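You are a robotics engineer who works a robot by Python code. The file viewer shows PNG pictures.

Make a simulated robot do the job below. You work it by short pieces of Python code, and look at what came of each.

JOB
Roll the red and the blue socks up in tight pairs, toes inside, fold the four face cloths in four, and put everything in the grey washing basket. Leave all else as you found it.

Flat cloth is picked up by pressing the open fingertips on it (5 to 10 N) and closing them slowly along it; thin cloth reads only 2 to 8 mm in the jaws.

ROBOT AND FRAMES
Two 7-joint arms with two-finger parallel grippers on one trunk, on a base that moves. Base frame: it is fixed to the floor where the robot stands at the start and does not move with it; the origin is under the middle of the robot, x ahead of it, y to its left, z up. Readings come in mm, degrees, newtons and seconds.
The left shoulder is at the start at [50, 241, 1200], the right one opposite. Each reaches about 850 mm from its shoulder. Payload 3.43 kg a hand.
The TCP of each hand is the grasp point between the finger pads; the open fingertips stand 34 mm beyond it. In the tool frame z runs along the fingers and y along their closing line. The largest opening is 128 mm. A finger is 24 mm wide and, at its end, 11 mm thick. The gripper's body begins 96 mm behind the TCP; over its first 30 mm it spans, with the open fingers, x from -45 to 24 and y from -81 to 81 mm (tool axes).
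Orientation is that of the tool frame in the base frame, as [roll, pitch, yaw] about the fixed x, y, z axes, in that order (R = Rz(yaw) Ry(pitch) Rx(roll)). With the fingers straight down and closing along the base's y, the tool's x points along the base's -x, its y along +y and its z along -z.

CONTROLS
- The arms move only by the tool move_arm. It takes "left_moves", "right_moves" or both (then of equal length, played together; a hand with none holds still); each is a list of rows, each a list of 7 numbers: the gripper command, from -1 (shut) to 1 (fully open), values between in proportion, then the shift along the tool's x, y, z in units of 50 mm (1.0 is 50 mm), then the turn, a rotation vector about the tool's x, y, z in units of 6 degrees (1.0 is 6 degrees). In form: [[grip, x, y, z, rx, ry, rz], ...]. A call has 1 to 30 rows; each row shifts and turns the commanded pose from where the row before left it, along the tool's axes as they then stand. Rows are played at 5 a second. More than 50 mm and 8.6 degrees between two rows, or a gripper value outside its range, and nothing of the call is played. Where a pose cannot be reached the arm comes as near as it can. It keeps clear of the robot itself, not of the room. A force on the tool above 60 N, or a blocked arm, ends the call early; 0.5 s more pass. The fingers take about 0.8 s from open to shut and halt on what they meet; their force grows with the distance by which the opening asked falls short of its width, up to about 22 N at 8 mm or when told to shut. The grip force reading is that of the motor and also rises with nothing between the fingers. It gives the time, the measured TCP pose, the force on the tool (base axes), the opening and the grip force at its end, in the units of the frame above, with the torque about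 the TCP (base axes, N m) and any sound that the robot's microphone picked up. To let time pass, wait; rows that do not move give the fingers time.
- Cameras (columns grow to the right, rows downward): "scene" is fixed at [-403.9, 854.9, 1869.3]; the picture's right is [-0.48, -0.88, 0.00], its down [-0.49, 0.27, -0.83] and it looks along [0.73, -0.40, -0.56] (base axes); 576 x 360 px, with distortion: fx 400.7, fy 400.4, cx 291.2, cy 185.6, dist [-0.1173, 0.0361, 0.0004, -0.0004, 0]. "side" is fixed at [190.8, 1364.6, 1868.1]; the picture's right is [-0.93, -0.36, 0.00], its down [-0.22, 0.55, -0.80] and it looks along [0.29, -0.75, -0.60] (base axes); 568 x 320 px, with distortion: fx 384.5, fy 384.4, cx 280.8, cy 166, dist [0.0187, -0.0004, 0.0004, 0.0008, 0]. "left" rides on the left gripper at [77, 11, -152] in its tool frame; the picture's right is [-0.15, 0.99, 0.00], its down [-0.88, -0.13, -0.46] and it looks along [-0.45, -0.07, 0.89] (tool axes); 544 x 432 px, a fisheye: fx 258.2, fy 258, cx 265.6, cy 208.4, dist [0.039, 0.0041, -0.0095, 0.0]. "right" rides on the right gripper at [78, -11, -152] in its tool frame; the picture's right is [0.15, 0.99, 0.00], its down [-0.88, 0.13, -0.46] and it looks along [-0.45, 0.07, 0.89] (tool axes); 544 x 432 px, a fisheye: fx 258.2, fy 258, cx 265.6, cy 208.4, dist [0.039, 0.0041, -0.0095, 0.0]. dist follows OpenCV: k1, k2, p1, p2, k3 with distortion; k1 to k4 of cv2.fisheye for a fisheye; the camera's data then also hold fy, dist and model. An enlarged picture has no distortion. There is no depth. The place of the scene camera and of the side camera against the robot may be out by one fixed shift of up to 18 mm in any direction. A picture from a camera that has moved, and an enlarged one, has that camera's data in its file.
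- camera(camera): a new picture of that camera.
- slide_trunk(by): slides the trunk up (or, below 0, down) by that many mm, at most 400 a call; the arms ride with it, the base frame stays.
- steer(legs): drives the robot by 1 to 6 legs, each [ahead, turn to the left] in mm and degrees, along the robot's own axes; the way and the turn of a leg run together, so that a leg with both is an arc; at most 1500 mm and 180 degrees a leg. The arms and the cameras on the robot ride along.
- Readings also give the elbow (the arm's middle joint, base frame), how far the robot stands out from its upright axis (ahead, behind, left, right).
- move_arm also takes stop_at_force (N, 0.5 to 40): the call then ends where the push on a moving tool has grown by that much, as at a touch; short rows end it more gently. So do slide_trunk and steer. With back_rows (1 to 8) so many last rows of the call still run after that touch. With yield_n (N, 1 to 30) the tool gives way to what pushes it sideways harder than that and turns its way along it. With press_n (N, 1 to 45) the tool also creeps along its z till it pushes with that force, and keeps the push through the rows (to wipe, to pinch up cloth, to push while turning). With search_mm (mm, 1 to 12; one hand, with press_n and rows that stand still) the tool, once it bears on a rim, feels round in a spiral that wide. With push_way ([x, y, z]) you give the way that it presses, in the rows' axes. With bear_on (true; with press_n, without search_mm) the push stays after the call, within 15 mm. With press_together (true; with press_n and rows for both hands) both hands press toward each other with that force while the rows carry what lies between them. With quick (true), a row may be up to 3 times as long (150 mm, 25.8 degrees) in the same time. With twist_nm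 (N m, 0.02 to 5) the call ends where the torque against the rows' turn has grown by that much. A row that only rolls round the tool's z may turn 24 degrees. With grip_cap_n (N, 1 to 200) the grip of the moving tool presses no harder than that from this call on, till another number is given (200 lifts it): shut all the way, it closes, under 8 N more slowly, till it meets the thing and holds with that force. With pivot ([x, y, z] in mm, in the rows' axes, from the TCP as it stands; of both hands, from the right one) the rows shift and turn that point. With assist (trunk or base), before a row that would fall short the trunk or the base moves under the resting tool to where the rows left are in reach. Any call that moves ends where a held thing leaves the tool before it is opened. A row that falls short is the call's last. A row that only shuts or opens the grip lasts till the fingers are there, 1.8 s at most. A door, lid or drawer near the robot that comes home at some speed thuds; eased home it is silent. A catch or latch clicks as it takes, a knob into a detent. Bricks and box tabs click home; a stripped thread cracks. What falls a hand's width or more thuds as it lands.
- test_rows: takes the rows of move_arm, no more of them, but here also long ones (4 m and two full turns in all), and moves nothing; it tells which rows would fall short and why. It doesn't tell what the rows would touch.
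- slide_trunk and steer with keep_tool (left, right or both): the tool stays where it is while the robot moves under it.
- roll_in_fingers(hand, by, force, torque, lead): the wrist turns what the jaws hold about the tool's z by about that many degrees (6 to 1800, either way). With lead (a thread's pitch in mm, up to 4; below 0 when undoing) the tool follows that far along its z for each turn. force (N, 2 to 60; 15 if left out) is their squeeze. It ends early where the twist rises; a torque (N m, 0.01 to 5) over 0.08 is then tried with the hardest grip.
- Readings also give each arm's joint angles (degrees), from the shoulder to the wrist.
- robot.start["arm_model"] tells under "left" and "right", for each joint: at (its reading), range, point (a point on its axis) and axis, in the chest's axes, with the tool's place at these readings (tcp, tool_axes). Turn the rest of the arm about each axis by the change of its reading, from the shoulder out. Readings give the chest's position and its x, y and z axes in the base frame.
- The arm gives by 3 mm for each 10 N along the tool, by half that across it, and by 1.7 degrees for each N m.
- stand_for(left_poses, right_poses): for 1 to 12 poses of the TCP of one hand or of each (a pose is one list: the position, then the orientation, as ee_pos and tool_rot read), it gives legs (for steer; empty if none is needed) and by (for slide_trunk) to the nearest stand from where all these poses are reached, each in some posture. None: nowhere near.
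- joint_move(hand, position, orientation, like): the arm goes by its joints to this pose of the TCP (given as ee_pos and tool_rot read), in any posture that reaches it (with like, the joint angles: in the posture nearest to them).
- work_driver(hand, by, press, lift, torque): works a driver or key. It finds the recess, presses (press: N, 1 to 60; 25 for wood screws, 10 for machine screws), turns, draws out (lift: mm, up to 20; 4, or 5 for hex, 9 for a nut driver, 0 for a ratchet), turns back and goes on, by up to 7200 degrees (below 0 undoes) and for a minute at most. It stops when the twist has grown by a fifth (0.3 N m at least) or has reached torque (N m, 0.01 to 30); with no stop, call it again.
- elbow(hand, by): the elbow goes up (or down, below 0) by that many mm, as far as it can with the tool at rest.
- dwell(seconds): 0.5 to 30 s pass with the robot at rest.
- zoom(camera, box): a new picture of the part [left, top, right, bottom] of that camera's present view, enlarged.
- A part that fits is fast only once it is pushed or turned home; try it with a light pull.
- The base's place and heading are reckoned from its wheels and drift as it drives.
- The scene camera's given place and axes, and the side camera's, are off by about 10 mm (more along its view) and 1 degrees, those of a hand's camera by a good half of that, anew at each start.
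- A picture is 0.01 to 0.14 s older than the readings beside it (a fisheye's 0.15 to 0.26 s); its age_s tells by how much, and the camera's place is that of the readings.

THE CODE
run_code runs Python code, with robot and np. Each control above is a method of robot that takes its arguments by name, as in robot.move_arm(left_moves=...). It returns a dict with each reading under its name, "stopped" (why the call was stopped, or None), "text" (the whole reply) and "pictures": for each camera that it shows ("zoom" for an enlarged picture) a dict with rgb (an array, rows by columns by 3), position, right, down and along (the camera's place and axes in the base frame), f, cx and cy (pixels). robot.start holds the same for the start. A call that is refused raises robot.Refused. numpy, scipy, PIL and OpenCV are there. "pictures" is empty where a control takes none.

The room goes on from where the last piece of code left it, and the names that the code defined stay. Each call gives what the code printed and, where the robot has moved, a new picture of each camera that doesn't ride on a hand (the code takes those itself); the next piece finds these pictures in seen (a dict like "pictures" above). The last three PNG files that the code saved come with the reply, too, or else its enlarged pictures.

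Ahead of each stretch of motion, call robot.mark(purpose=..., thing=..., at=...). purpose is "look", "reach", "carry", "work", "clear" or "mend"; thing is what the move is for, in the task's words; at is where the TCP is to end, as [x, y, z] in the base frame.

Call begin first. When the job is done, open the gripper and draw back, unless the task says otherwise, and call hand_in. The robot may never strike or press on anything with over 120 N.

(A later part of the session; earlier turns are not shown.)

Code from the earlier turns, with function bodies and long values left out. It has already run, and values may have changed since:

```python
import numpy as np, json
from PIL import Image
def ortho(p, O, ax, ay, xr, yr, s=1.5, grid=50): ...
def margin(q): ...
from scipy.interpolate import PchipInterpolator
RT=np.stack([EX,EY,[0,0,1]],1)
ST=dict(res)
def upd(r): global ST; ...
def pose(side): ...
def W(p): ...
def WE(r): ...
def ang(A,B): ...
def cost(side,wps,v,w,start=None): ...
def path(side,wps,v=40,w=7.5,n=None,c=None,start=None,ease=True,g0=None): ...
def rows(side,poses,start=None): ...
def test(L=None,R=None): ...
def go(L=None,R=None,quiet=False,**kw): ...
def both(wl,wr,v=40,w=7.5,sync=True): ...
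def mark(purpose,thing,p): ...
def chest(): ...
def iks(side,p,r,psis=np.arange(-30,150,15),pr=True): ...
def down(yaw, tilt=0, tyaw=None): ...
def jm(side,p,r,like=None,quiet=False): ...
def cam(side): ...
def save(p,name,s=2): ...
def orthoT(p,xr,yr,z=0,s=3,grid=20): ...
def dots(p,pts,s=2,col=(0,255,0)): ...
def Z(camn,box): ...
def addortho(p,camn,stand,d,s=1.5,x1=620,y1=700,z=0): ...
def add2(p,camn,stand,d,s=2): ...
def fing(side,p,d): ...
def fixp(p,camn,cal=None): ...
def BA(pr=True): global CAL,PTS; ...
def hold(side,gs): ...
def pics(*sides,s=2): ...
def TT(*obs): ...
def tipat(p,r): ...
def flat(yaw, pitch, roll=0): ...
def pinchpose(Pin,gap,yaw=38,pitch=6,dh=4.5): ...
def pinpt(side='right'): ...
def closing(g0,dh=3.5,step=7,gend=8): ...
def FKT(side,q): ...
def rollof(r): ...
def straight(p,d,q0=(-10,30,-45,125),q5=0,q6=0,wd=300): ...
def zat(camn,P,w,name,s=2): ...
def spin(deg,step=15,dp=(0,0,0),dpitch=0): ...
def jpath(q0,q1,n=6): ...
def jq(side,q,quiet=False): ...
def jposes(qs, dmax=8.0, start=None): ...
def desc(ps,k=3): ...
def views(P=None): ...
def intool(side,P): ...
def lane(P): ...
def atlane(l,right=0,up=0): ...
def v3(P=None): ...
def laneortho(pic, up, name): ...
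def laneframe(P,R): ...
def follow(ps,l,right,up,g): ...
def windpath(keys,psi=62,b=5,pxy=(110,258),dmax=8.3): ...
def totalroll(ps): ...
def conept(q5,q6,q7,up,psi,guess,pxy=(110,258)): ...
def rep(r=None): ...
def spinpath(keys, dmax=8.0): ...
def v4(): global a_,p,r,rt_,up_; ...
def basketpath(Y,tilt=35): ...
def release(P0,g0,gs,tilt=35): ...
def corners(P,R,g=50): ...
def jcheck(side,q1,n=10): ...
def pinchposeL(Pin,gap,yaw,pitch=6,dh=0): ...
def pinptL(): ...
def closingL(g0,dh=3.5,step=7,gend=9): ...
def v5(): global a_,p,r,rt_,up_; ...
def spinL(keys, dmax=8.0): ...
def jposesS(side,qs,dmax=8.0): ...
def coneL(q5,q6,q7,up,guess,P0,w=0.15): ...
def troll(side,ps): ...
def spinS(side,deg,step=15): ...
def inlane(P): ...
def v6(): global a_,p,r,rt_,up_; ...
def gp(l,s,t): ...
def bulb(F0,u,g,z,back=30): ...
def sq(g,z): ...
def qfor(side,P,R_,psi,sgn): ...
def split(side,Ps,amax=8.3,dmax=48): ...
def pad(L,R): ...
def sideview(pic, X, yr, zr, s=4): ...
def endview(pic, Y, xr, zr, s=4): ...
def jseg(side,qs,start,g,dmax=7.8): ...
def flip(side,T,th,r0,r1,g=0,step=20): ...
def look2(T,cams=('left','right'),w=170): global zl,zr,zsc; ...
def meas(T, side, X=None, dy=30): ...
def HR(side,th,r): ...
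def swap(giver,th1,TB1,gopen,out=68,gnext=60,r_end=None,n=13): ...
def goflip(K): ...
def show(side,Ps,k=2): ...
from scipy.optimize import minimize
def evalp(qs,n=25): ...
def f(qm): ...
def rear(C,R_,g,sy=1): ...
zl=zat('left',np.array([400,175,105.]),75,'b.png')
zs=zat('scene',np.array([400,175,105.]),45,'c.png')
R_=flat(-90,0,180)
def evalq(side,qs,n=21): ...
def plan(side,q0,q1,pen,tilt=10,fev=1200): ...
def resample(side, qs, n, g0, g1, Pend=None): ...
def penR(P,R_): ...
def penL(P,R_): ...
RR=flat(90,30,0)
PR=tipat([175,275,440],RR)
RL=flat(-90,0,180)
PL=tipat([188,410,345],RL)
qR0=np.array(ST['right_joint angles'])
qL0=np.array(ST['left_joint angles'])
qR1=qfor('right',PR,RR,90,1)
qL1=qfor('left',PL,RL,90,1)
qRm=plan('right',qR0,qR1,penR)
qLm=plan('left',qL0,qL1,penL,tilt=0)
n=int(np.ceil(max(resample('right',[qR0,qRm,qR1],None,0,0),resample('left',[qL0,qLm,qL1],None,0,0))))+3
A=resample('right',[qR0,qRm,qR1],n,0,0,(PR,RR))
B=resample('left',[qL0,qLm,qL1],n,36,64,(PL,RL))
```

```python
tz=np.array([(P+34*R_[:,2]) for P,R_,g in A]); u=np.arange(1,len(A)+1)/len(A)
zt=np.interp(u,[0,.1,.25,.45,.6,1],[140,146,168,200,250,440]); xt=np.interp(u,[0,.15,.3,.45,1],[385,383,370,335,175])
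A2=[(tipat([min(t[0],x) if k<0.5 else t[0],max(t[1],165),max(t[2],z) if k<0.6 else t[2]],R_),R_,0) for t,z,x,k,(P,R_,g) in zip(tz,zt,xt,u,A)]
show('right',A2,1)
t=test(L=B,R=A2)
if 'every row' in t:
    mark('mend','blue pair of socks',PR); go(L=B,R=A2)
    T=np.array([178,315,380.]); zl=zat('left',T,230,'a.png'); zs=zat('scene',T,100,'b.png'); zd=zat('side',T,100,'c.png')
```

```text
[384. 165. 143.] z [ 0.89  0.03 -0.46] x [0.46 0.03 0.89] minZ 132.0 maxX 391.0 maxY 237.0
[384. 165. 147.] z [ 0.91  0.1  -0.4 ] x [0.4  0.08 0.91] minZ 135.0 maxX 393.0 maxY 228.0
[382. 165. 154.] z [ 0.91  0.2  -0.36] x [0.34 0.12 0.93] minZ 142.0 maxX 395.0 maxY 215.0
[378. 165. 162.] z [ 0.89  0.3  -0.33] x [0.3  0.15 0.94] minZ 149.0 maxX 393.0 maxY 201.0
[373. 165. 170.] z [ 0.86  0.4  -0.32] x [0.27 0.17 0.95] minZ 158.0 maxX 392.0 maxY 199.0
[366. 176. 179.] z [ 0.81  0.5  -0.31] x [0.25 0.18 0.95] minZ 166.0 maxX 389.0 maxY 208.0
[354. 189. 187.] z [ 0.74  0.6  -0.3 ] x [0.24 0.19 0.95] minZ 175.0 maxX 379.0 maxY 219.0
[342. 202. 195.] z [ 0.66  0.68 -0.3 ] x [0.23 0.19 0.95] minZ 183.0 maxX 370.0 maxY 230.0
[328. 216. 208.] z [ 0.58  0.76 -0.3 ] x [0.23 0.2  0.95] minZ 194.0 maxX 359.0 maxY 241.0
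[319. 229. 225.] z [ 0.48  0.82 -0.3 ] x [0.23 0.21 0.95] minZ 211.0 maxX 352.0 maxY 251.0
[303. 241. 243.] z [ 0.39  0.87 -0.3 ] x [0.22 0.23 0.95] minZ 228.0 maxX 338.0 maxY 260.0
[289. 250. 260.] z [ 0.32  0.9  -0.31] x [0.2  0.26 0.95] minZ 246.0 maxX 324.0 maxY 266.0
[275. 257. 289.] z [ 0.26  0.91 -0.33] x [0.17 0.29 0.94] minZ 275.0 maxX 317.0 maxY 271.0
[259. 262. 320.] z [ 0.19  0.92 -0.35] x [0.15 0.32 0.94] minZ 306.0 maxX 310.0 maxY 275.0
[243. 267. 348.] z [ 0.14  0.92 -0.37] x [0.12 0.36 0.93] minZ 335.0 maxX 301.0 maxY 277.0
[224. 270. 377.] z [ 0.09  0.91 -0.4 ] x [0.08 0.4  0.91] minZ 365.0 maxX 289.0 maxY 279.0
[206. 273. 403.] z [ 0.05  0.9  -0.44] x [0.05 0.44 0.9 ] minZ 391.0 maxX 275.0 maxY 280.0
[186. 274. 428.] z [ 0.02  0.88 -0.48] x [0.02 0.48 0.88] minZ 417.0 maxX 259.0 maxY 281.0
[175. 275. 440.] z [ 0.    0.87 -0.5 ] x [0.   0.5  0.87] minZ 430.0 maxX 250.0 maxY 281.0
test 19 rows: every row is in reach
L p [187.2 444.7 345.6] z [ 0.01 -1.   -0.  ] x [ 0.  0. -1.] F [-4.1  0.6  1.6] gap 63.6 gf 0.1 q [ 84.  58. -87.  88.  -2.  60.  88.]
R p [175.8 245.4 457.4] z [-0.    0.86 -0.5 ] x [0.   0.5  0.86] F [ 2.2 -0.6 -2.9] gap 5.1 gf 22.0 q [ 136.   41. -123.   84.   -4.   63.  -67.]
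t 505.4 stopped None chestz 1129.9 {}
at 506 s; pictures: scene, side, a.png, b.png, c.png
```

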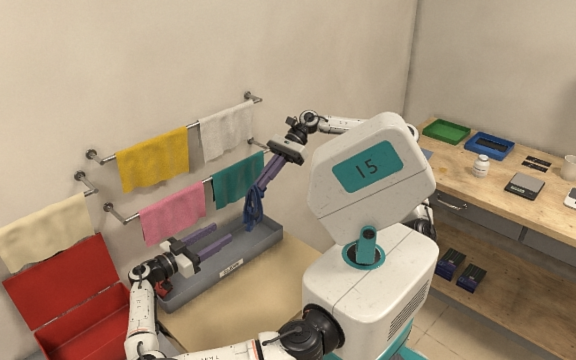

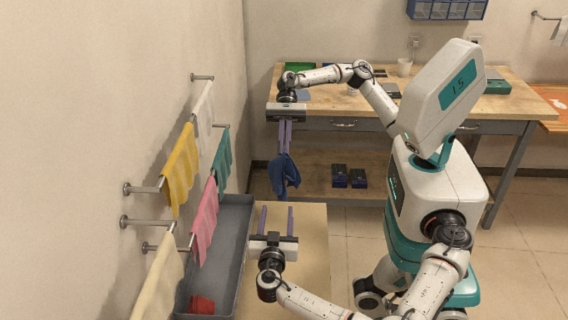

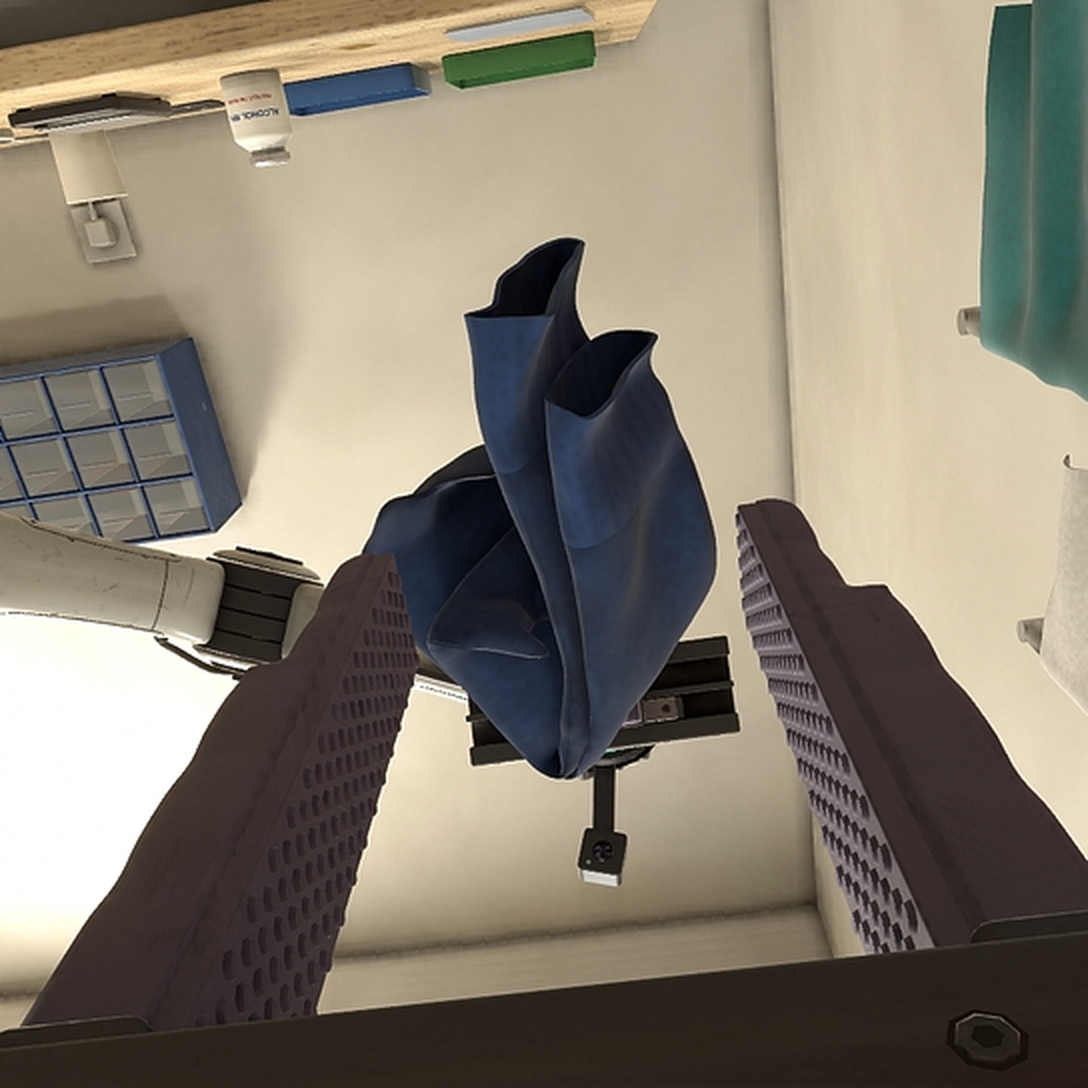

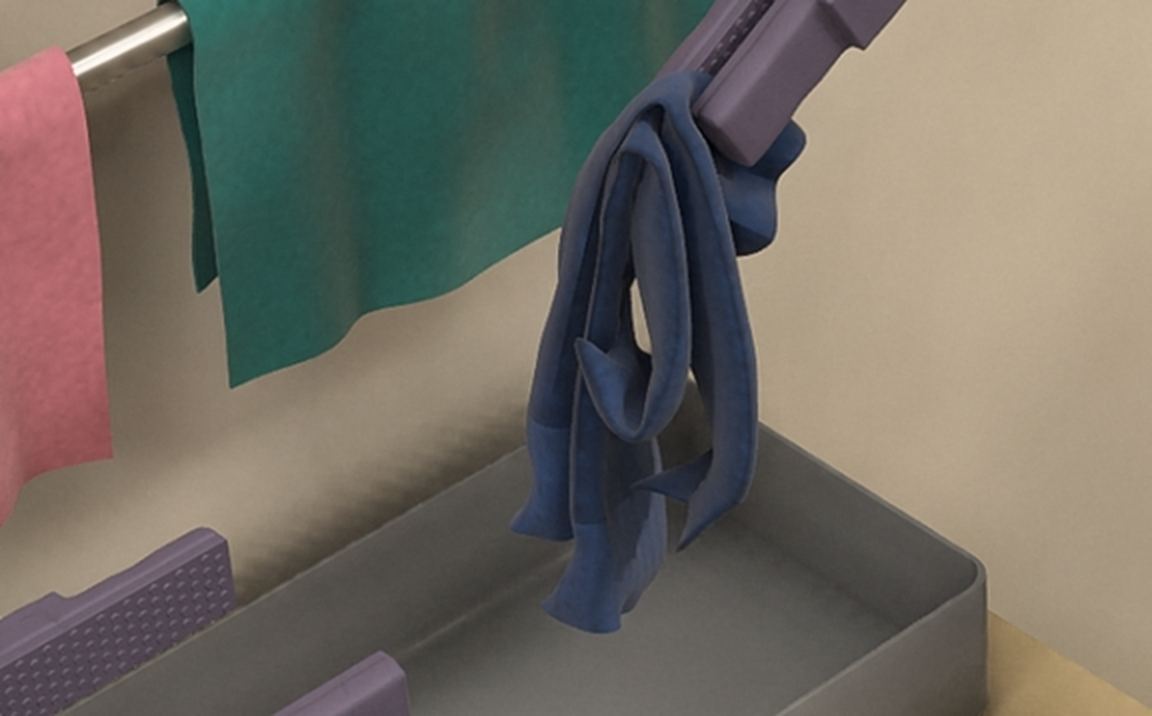

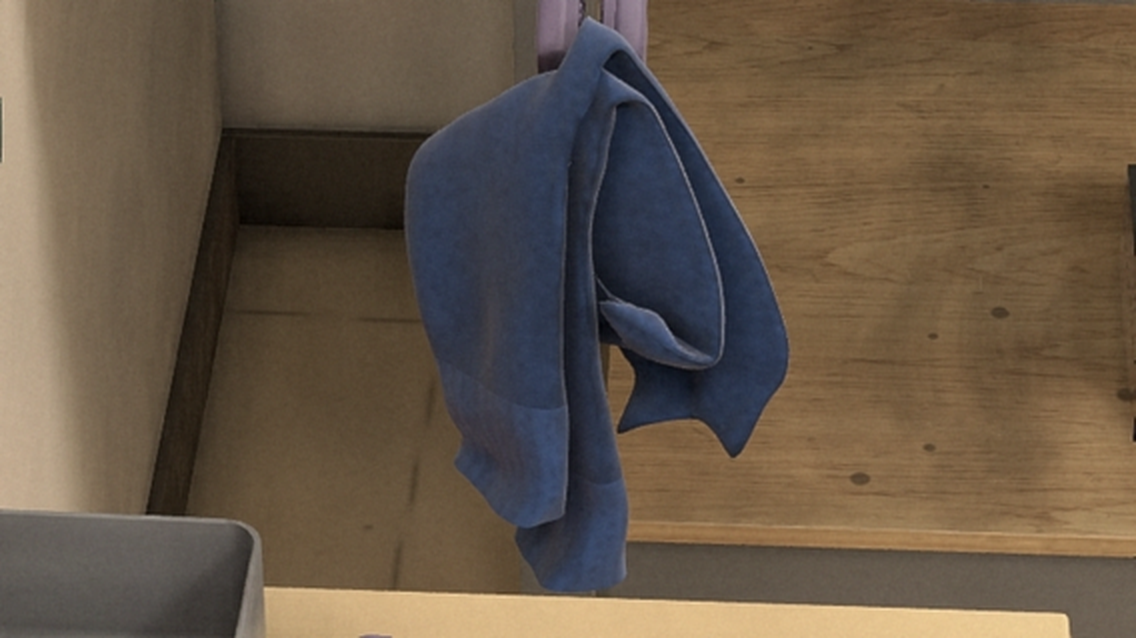

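```python
print('outer toe near',TT((zs,682,548),(zd,735,455)),'other',TT((zs,632,485),(zd,620,432)))
print('inner fold',TT((zs,645,435),(zd,718,362),(zl,428,640)),'inner toe tip',TT((zs,580,342),(zd,602,302),(zl,548,655)))
print('inner cuff',TT((zs,618,630),(zd,625,578),(zl,468,316)),'outer cuff',TT((zs,540,540),(zd,530,525),(zl,590,417)))
print('instep top outer',TT((zs,660,100),(zd,615,55)),'inner',TT((zs,635,150),(zd,620,103)))
print('outer bend',TT((zs,750,490),(zd,788,365)))
a=endview(zl,310,(110,250),(270,470),4); b=endview(zd,310,(110,250),(270,470),4); c=sideview(zs,165,(230,370),(270,470),4)
Image.fromarray(np.hstack([a,b,c])).save('d.png')
zr=zat('right',np.array([175,290,380.]),160,'a.png')
```

```text
outer toe near (array([133.2, 324.7, 344.8]), [0.4, 0.4]) other (array([165.5, 314.3, 342.5]), [0.3, 0.3])
inner fold (array([139.2, 331.5, 385.2]), [2.2, 1.9, 3.1]) inner toe tip (array([170.7, 325.4, 397.7]), [2.7, 0.8, 3.3])
inner cuff (array([164.6, 327.4, 301.8]), [3.0, 2.4, 4.9]) outer cuff (array([189.6, 334.9, 327. ]), [6.1, 1.9, 7.0])
instep top outer (array([169. , 290.5, 455.5]), [1.2, 1.2]) inner (array([166.9, 301.8, 447.1]), [0.5, 0.5])
outer bend (array([119.3, 310.8, 365.2]), [0.5, 0.5])
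at 507 s; pictures: d.png, a.png
```

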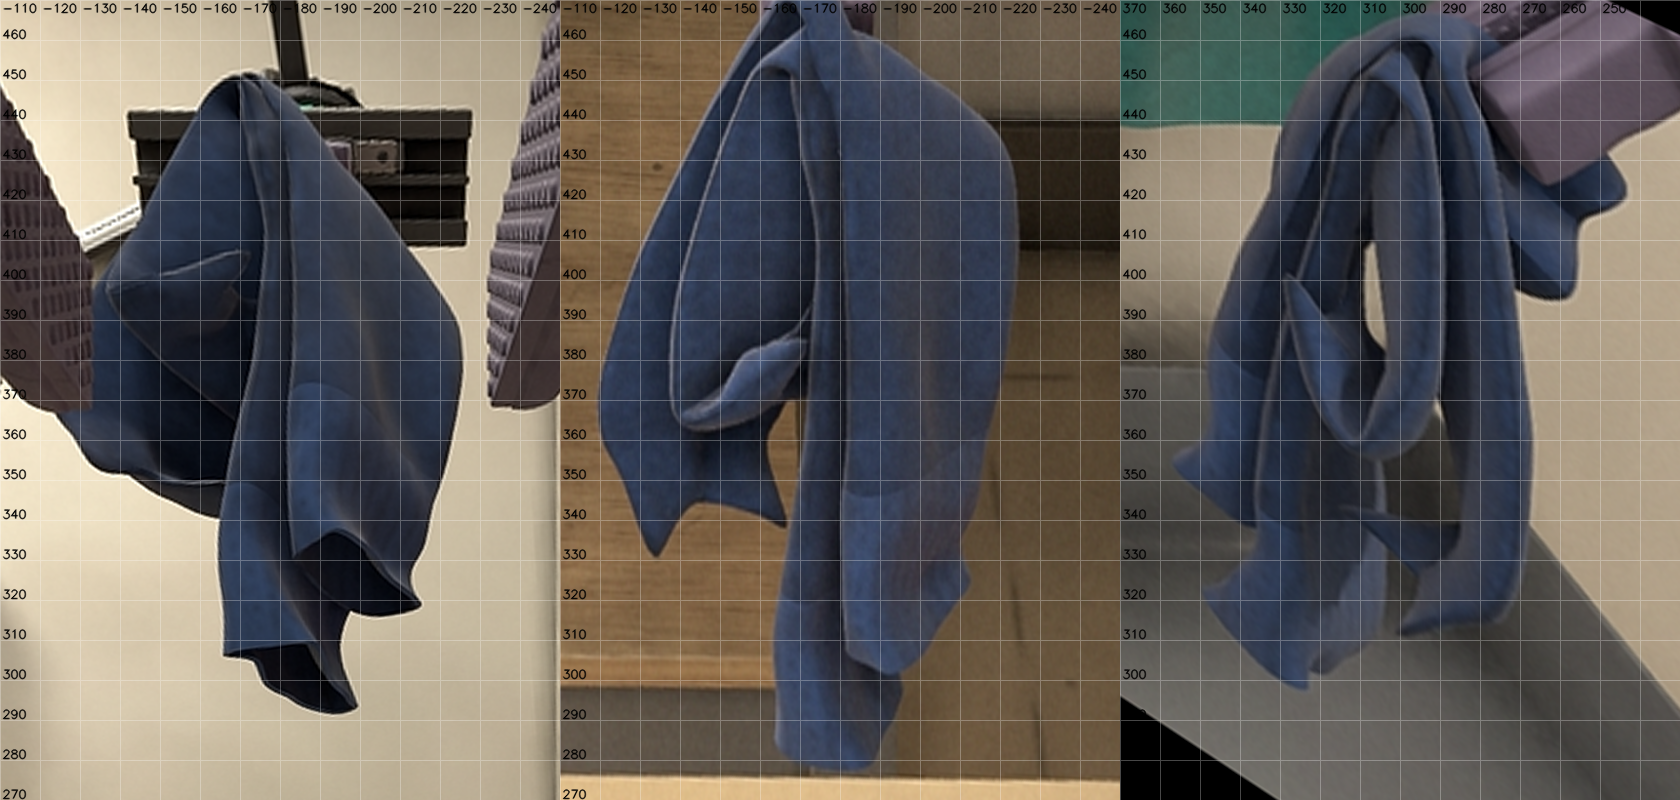

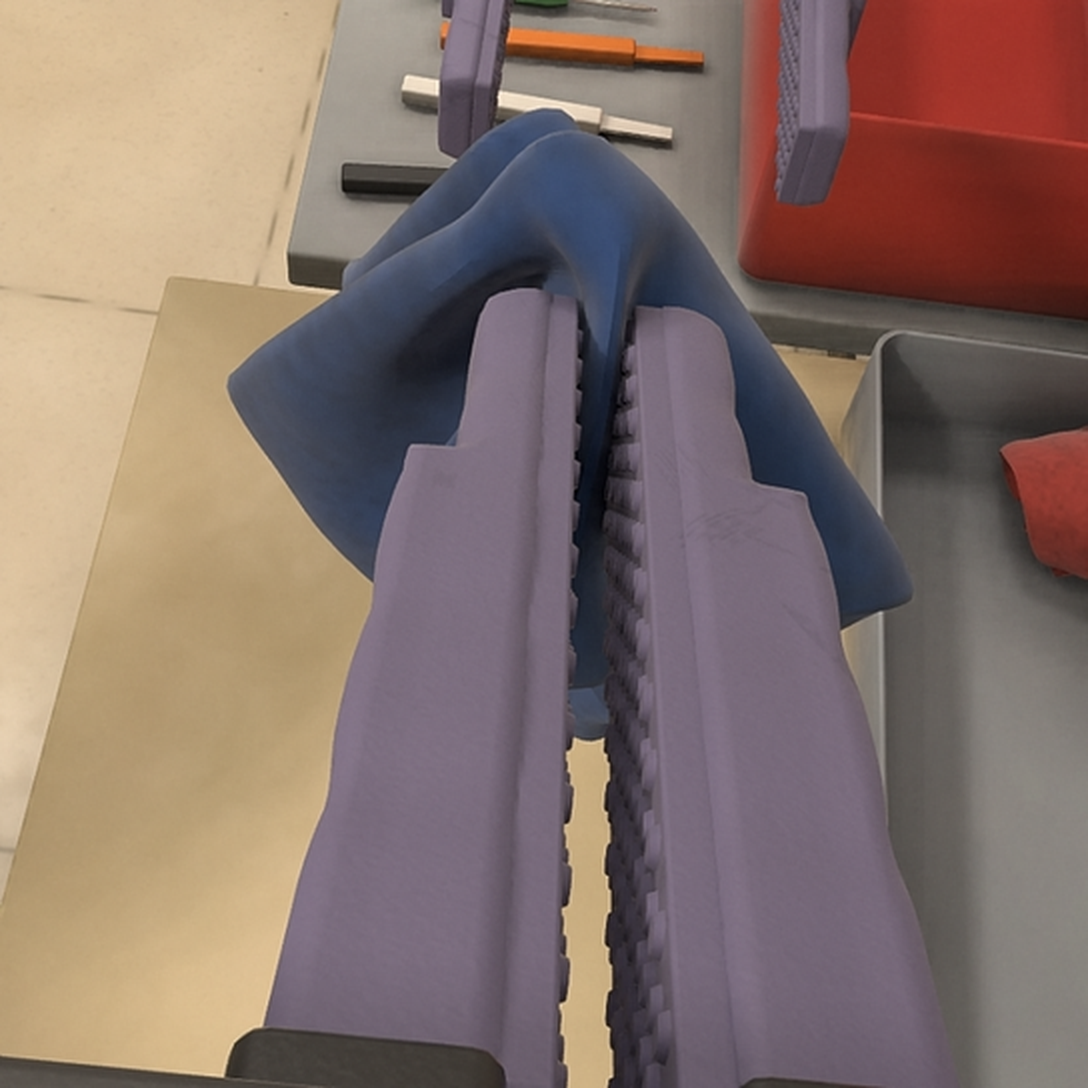

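```python
RR=flat(58,30,0); RL=flat(-78,28,180)
Lp,Rp=both([(tipat([172,375,443],RL),RL,52)],[(tipat([200,275,440],RR),RR,0)],v=25,w=4.5)
t=test(L=Lp,R=Rp)
if 'every row' in t:
    mark('mend','blue pair of socks',Lp[-1][0]); go(L=Lp,R=Rp)
    T=np.array([195,315,395.]); zl=zat('left',T,230,'a.png'); zs=zat('scene',T,90,'b.png'); zd=zat('side',T,90,'c.png')
```

```text
test 9 rows: every row is in reach
L p [166.6 404.8 458.2] z [ 0.18 -0.86 -0.47] x [-0.1   0.46 -0.88] F [-1.6  0.4  1.1] gap 52.7 gf 0.0 q [123.  54. -99.  97. -31.  55. 139.]
R p [185.2 249.4 457.2] z [ 0.46  0.74 -0.5 ] x [0.26 0.42 0.87] F [ 3.1 -1.6 -2.5] gap 5.1 gf 22.4 q [ 154.   44. -133.  108.  -28.   29.  -25.]
t 508.9 stopped None chestz 1131.0 {}
at 510 s; pictures: scene, side, a.png, b.png, c.png
```

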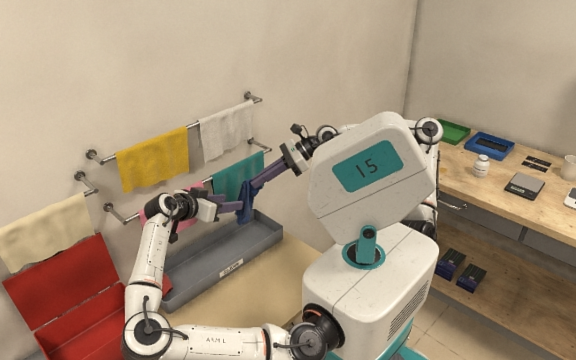

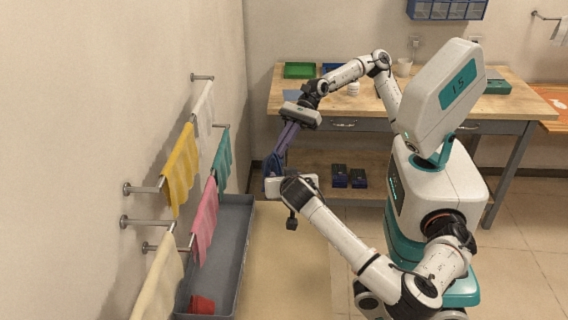

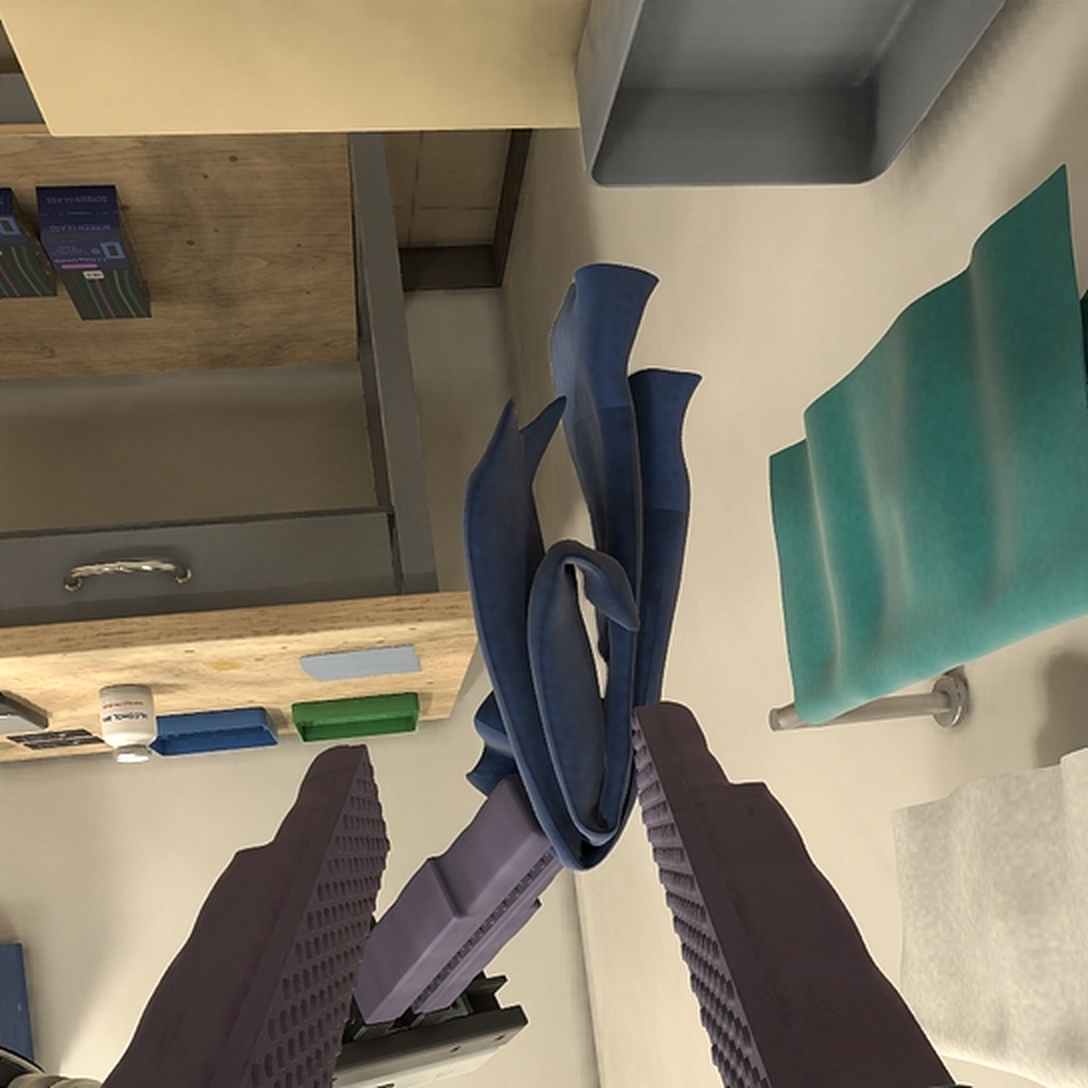

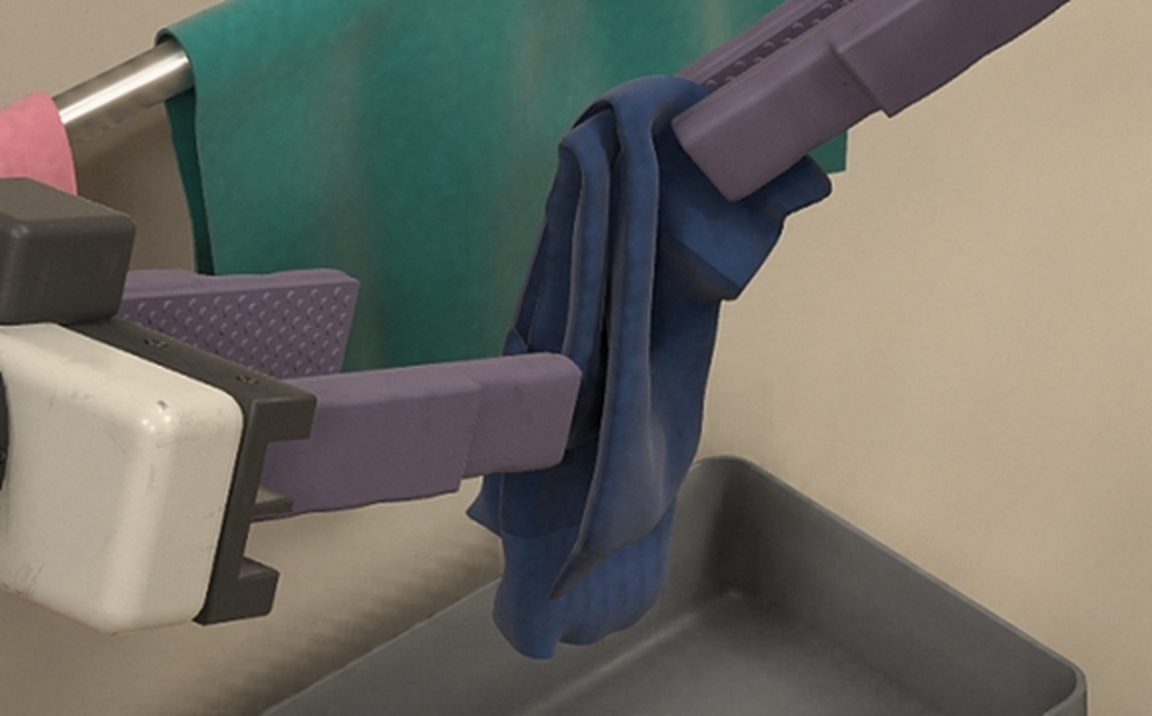

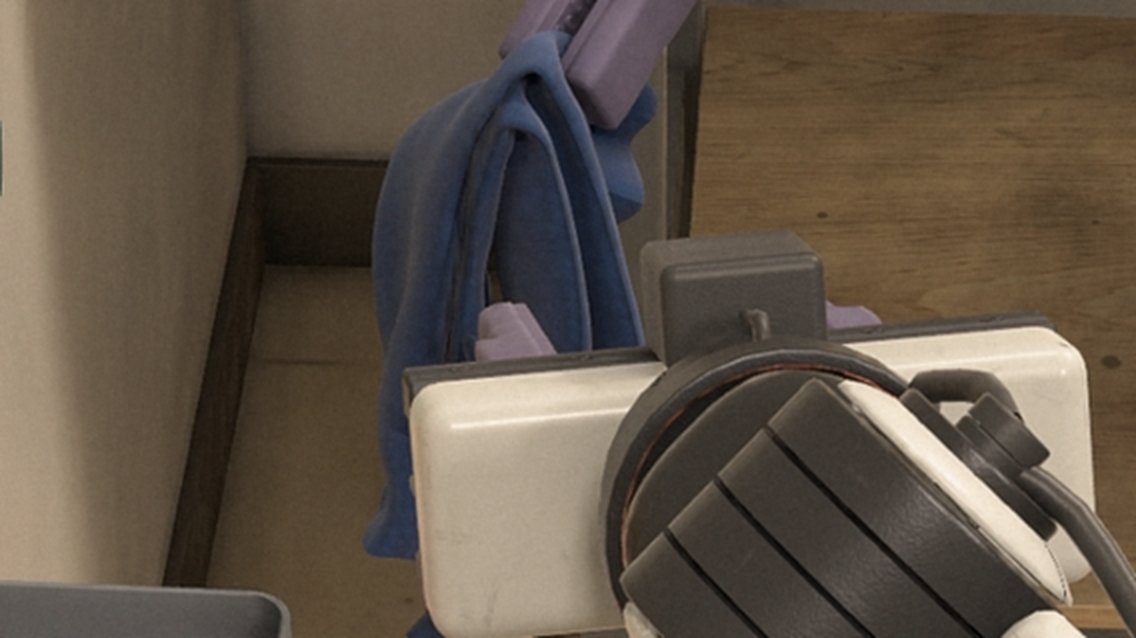

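```python
pL,rL=pose('left'); tL=pL+34*rL[:,2]
def tool(P): return (rL.T@(np.array(P)-tL)).round(1)
for nm,ob in dict(innertop=((zl,598,838),(zs,568,148),(zd,520,125)),outertoe=((zl,513,400),(zs,553,598)),innertip=((zl,637,628),(zs,513,328)),outertop=((zl,582,865),(zs,612,103),(zd,533,75)),cuff=((zl,700,375),(zs,468,515),(zd,365,545))).items():
    X,e=TT(*ob); print(nm,X,e,tool(X))
def toolview(pic,side,z,xr,yr,s=5):
    p,r=pose(side); t=p+(34+z)*r[:,2]
    return ortho(pic,W(t),RT@r[:,0],RT@r[:,1],xr,yr,s=s,grid=10)
a=toolview(zl,'left',66,(-40,130),(-30,80)); b=toolview(zl,'left',100,(-40,130),(-30,80))
Image.fromarray(np.hstack([a,b])).save('d.png'); print(rL.round(2))
```

```text
innertop [205.7 308.5 452.1] [2.3, 2.4, 1.5] [-42.8  18.8  59. ]
outertoe [190.6 337.  342. ] [2.8, 2.8] [68.9 10.2 83.6]
innertip [220.5 318.5 397.8] [2.2, 2.2] [ 8.2 35.6 78.6]
outertop [203.3 296.1 458.9] [2.2, 2.0, 2.1] [-54.3  13.9  66.1]
cuff [246.7 320.4 328.2] [3.9, 3.1, 1.2] [ 67.9  61.9 114.3]
[[-0.1   0.98  0.18]
 [ 0.46  0.2  -0.86]
 [-0.88 -0.   -0.47]]
at 510 s; pictures: d.png
```

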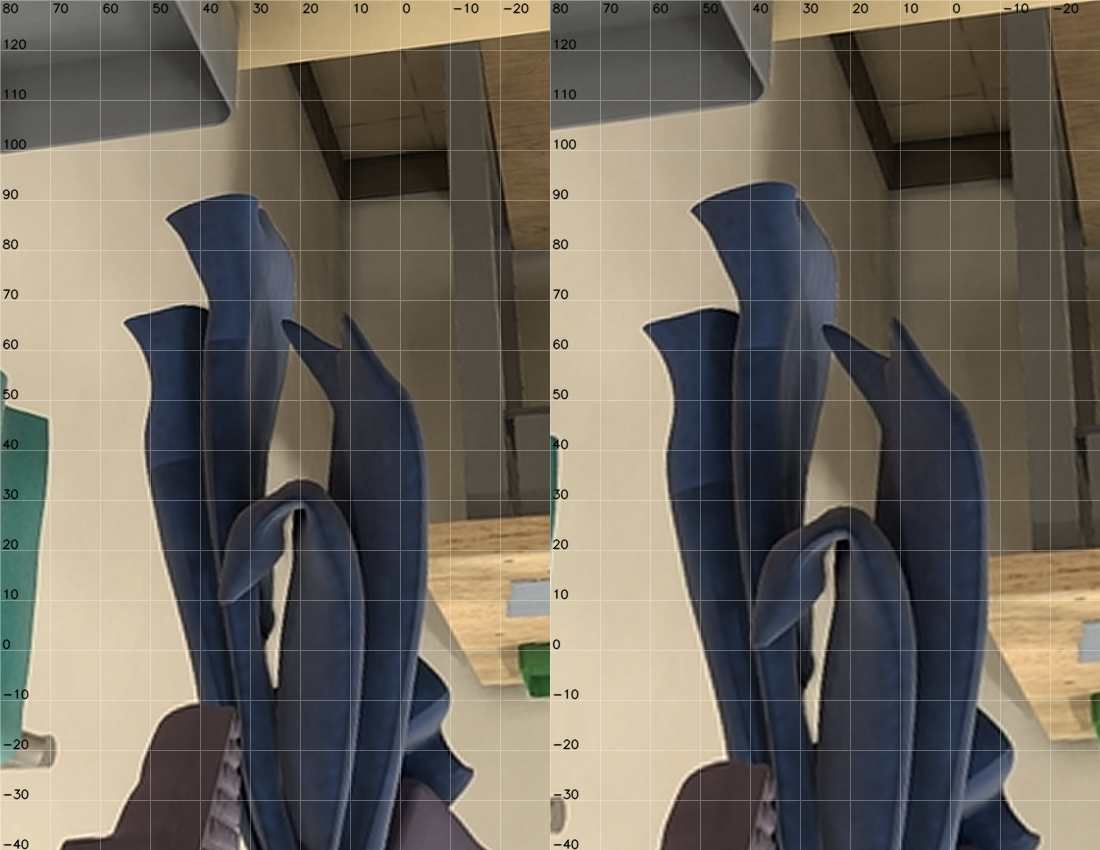

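```python
def tp(x,y,z,g): return (tipat(tL+rL@np.array([x,y,z],float),rL),rL,g)
Pp=path('left',[tp(-5,-10,45,52),tp(-5,-10,66,52),tp(-4,-7,93,52),tp(14,-1,103,56),tp(34,7,108,62),tp(47,11,110,64)],v=14)
test(L=Pp)
mark('mend','blue pair of socks',Pp[-1][0]); go(L=Pp)
T=np.array([198,315,360.]); zl=zat('left',T,200,'a.png'); zs=zat('scene',T,80,'b.png'); zr=zat('right',T,170,'c.png')
```

```text
test 12 rows: every row is in reach
L p [192.1 333.  364.9] z [ 0.17 -0.87 -0.47] x [-0.1   0.46 -0.88] F [-2.8  1.   2. ] gap 63.6 gf 0.0 q [ 112.   45. -102.  100.  -36.   39.  136.]
R p [185.2 249.4 457.1] z [ 0.46  0.74 -0.5 ] x [0.26 0.42 0.87] F [ 2.  -2.2 -3.3] gap 5.1 gf 21.6 q [ 154.   44. -133.  108.  -28.   29.  -25.]
t 512.5 stopped None chestz 1131.1 {}
at 514 s; pictures: scene, side, a.png, b.png, c.png
```

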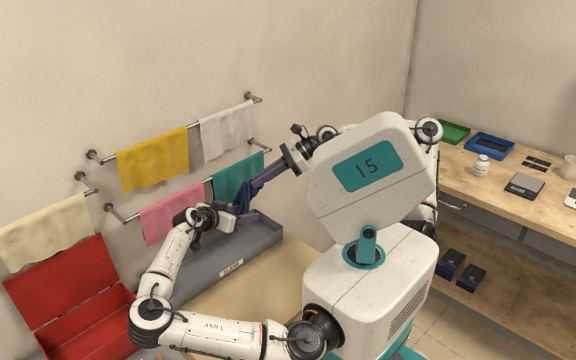

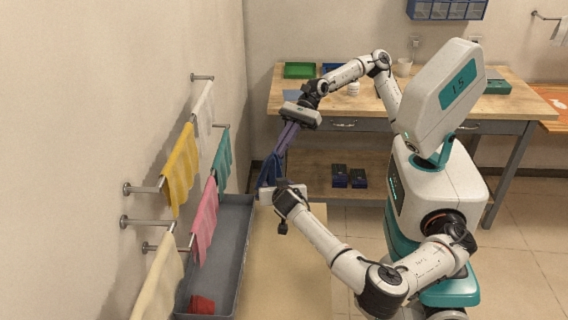

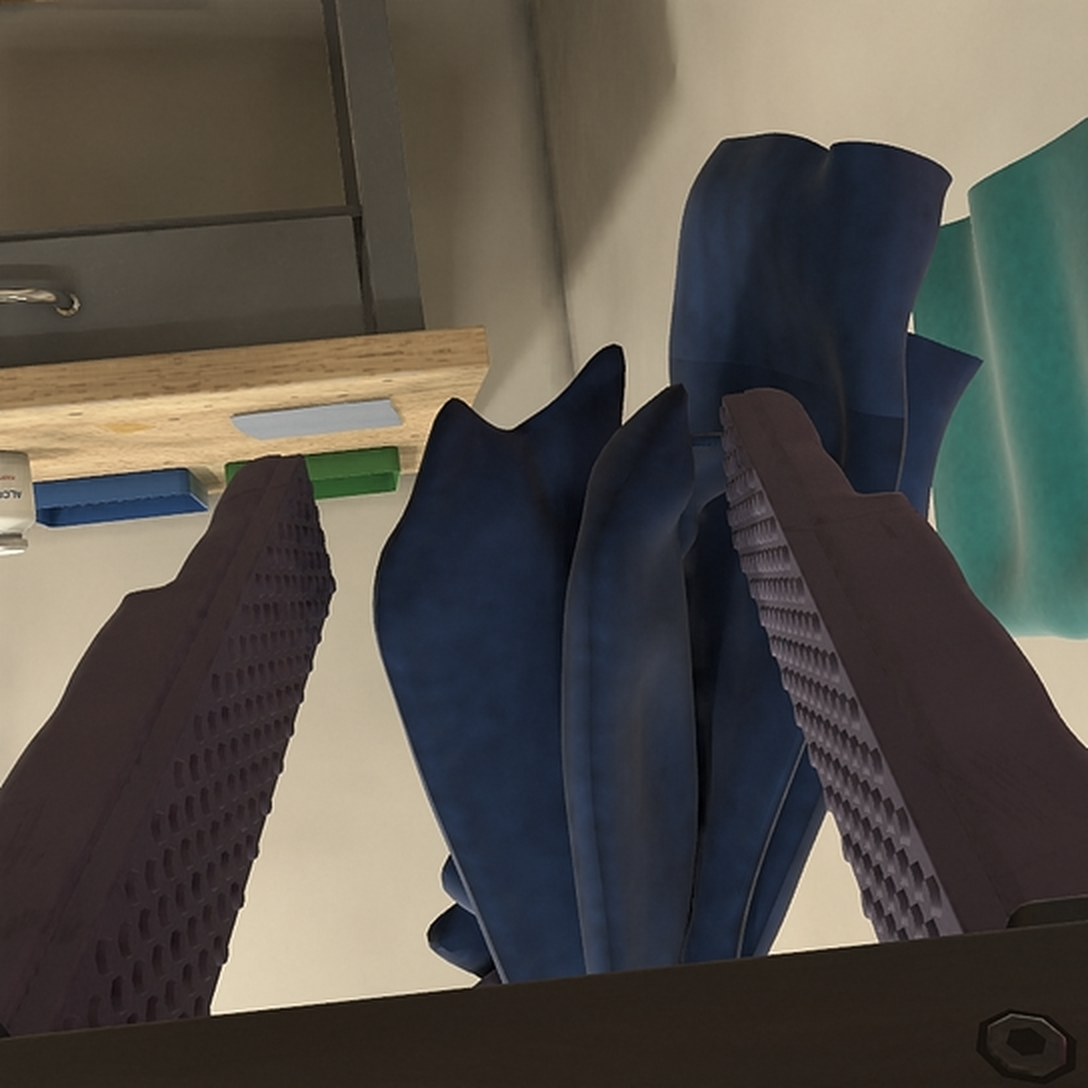

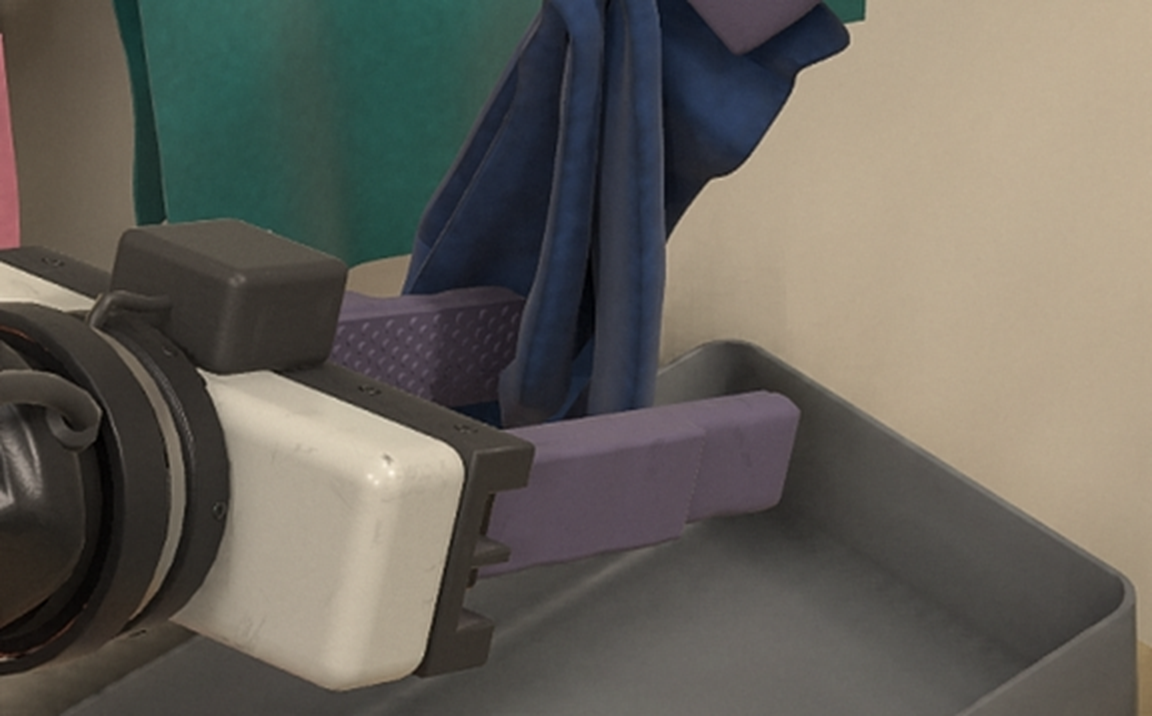

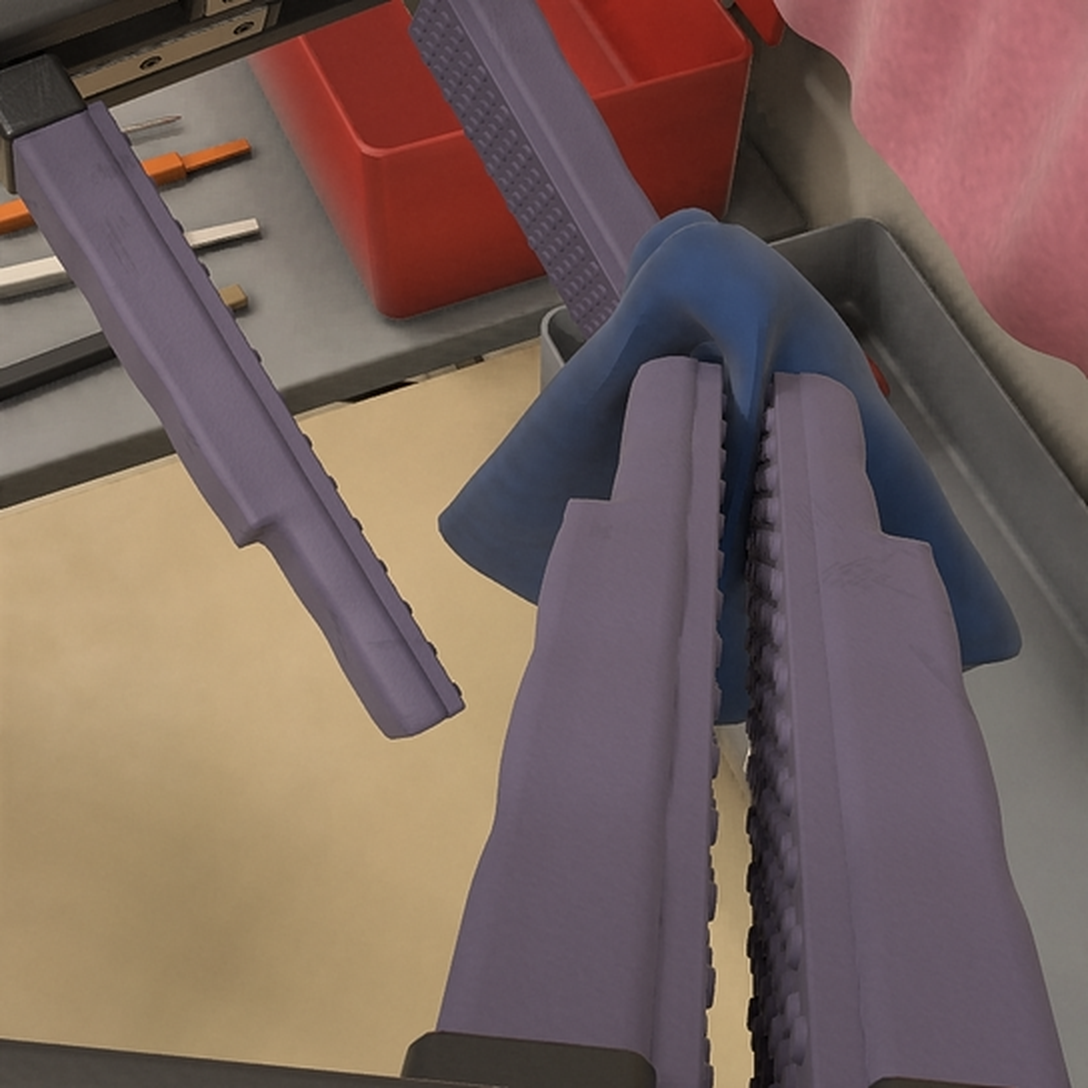

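```python
a=toolview(zl,'left',-30,(-50,60),(-50,60)); b=toolview(zl,'left',0,(-50,60),(-50,60))
Image.fromarray(np.hstack([a,b])).save('d.png')
```

```text
at 514 s; pictures: d.png
```

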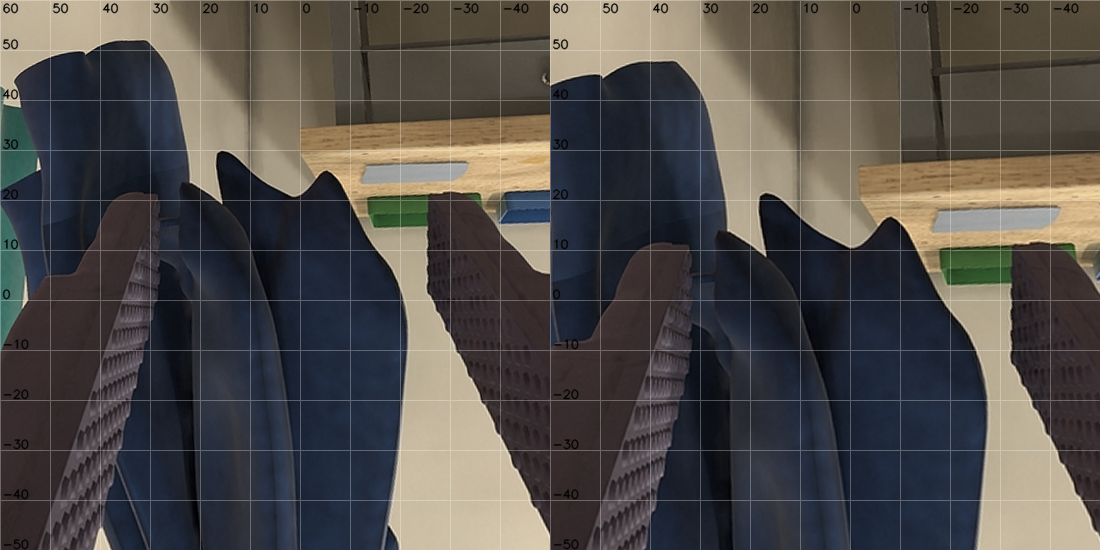

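```python
Pp=[tp(47,11+d,110,g) for d,g in ((2,50),(4,36),(6,24),(7,14),(7,0),(7,0),(7,0),(7,0))]
mark('mend','blue pair of socks',Pp[-1][0]); go(L=Pp)
T=np.array([205,310,360.]); zl=zat('left',T,200,'a.png'); zs=zat('scene',T,80,'b.png')
```

```text
L p [198.7 335.  365.1] z [ 0.18 -0.86 -0.47] x [-0.1   0.46 -0.88] F [-1.7  1.2  2.7] gap 4.4 gf 21.9 q [ 112.   45. -102.   98.  -36.   39.  136.]
R p [185.1 249.5 457.1] z [ 0.46  0.74 -0.5 ] x [0.26 0.42 0.87] F [ 2.  -2.1 -3.4] gap 5.1 gf 22.3 q [ 154.   44. -133.  108.  -28.   29.  -25.]
t 520.8 stopped None chestz 1131.1 {}
at 521 s; pictures: scene, side, a.png, b.png
```

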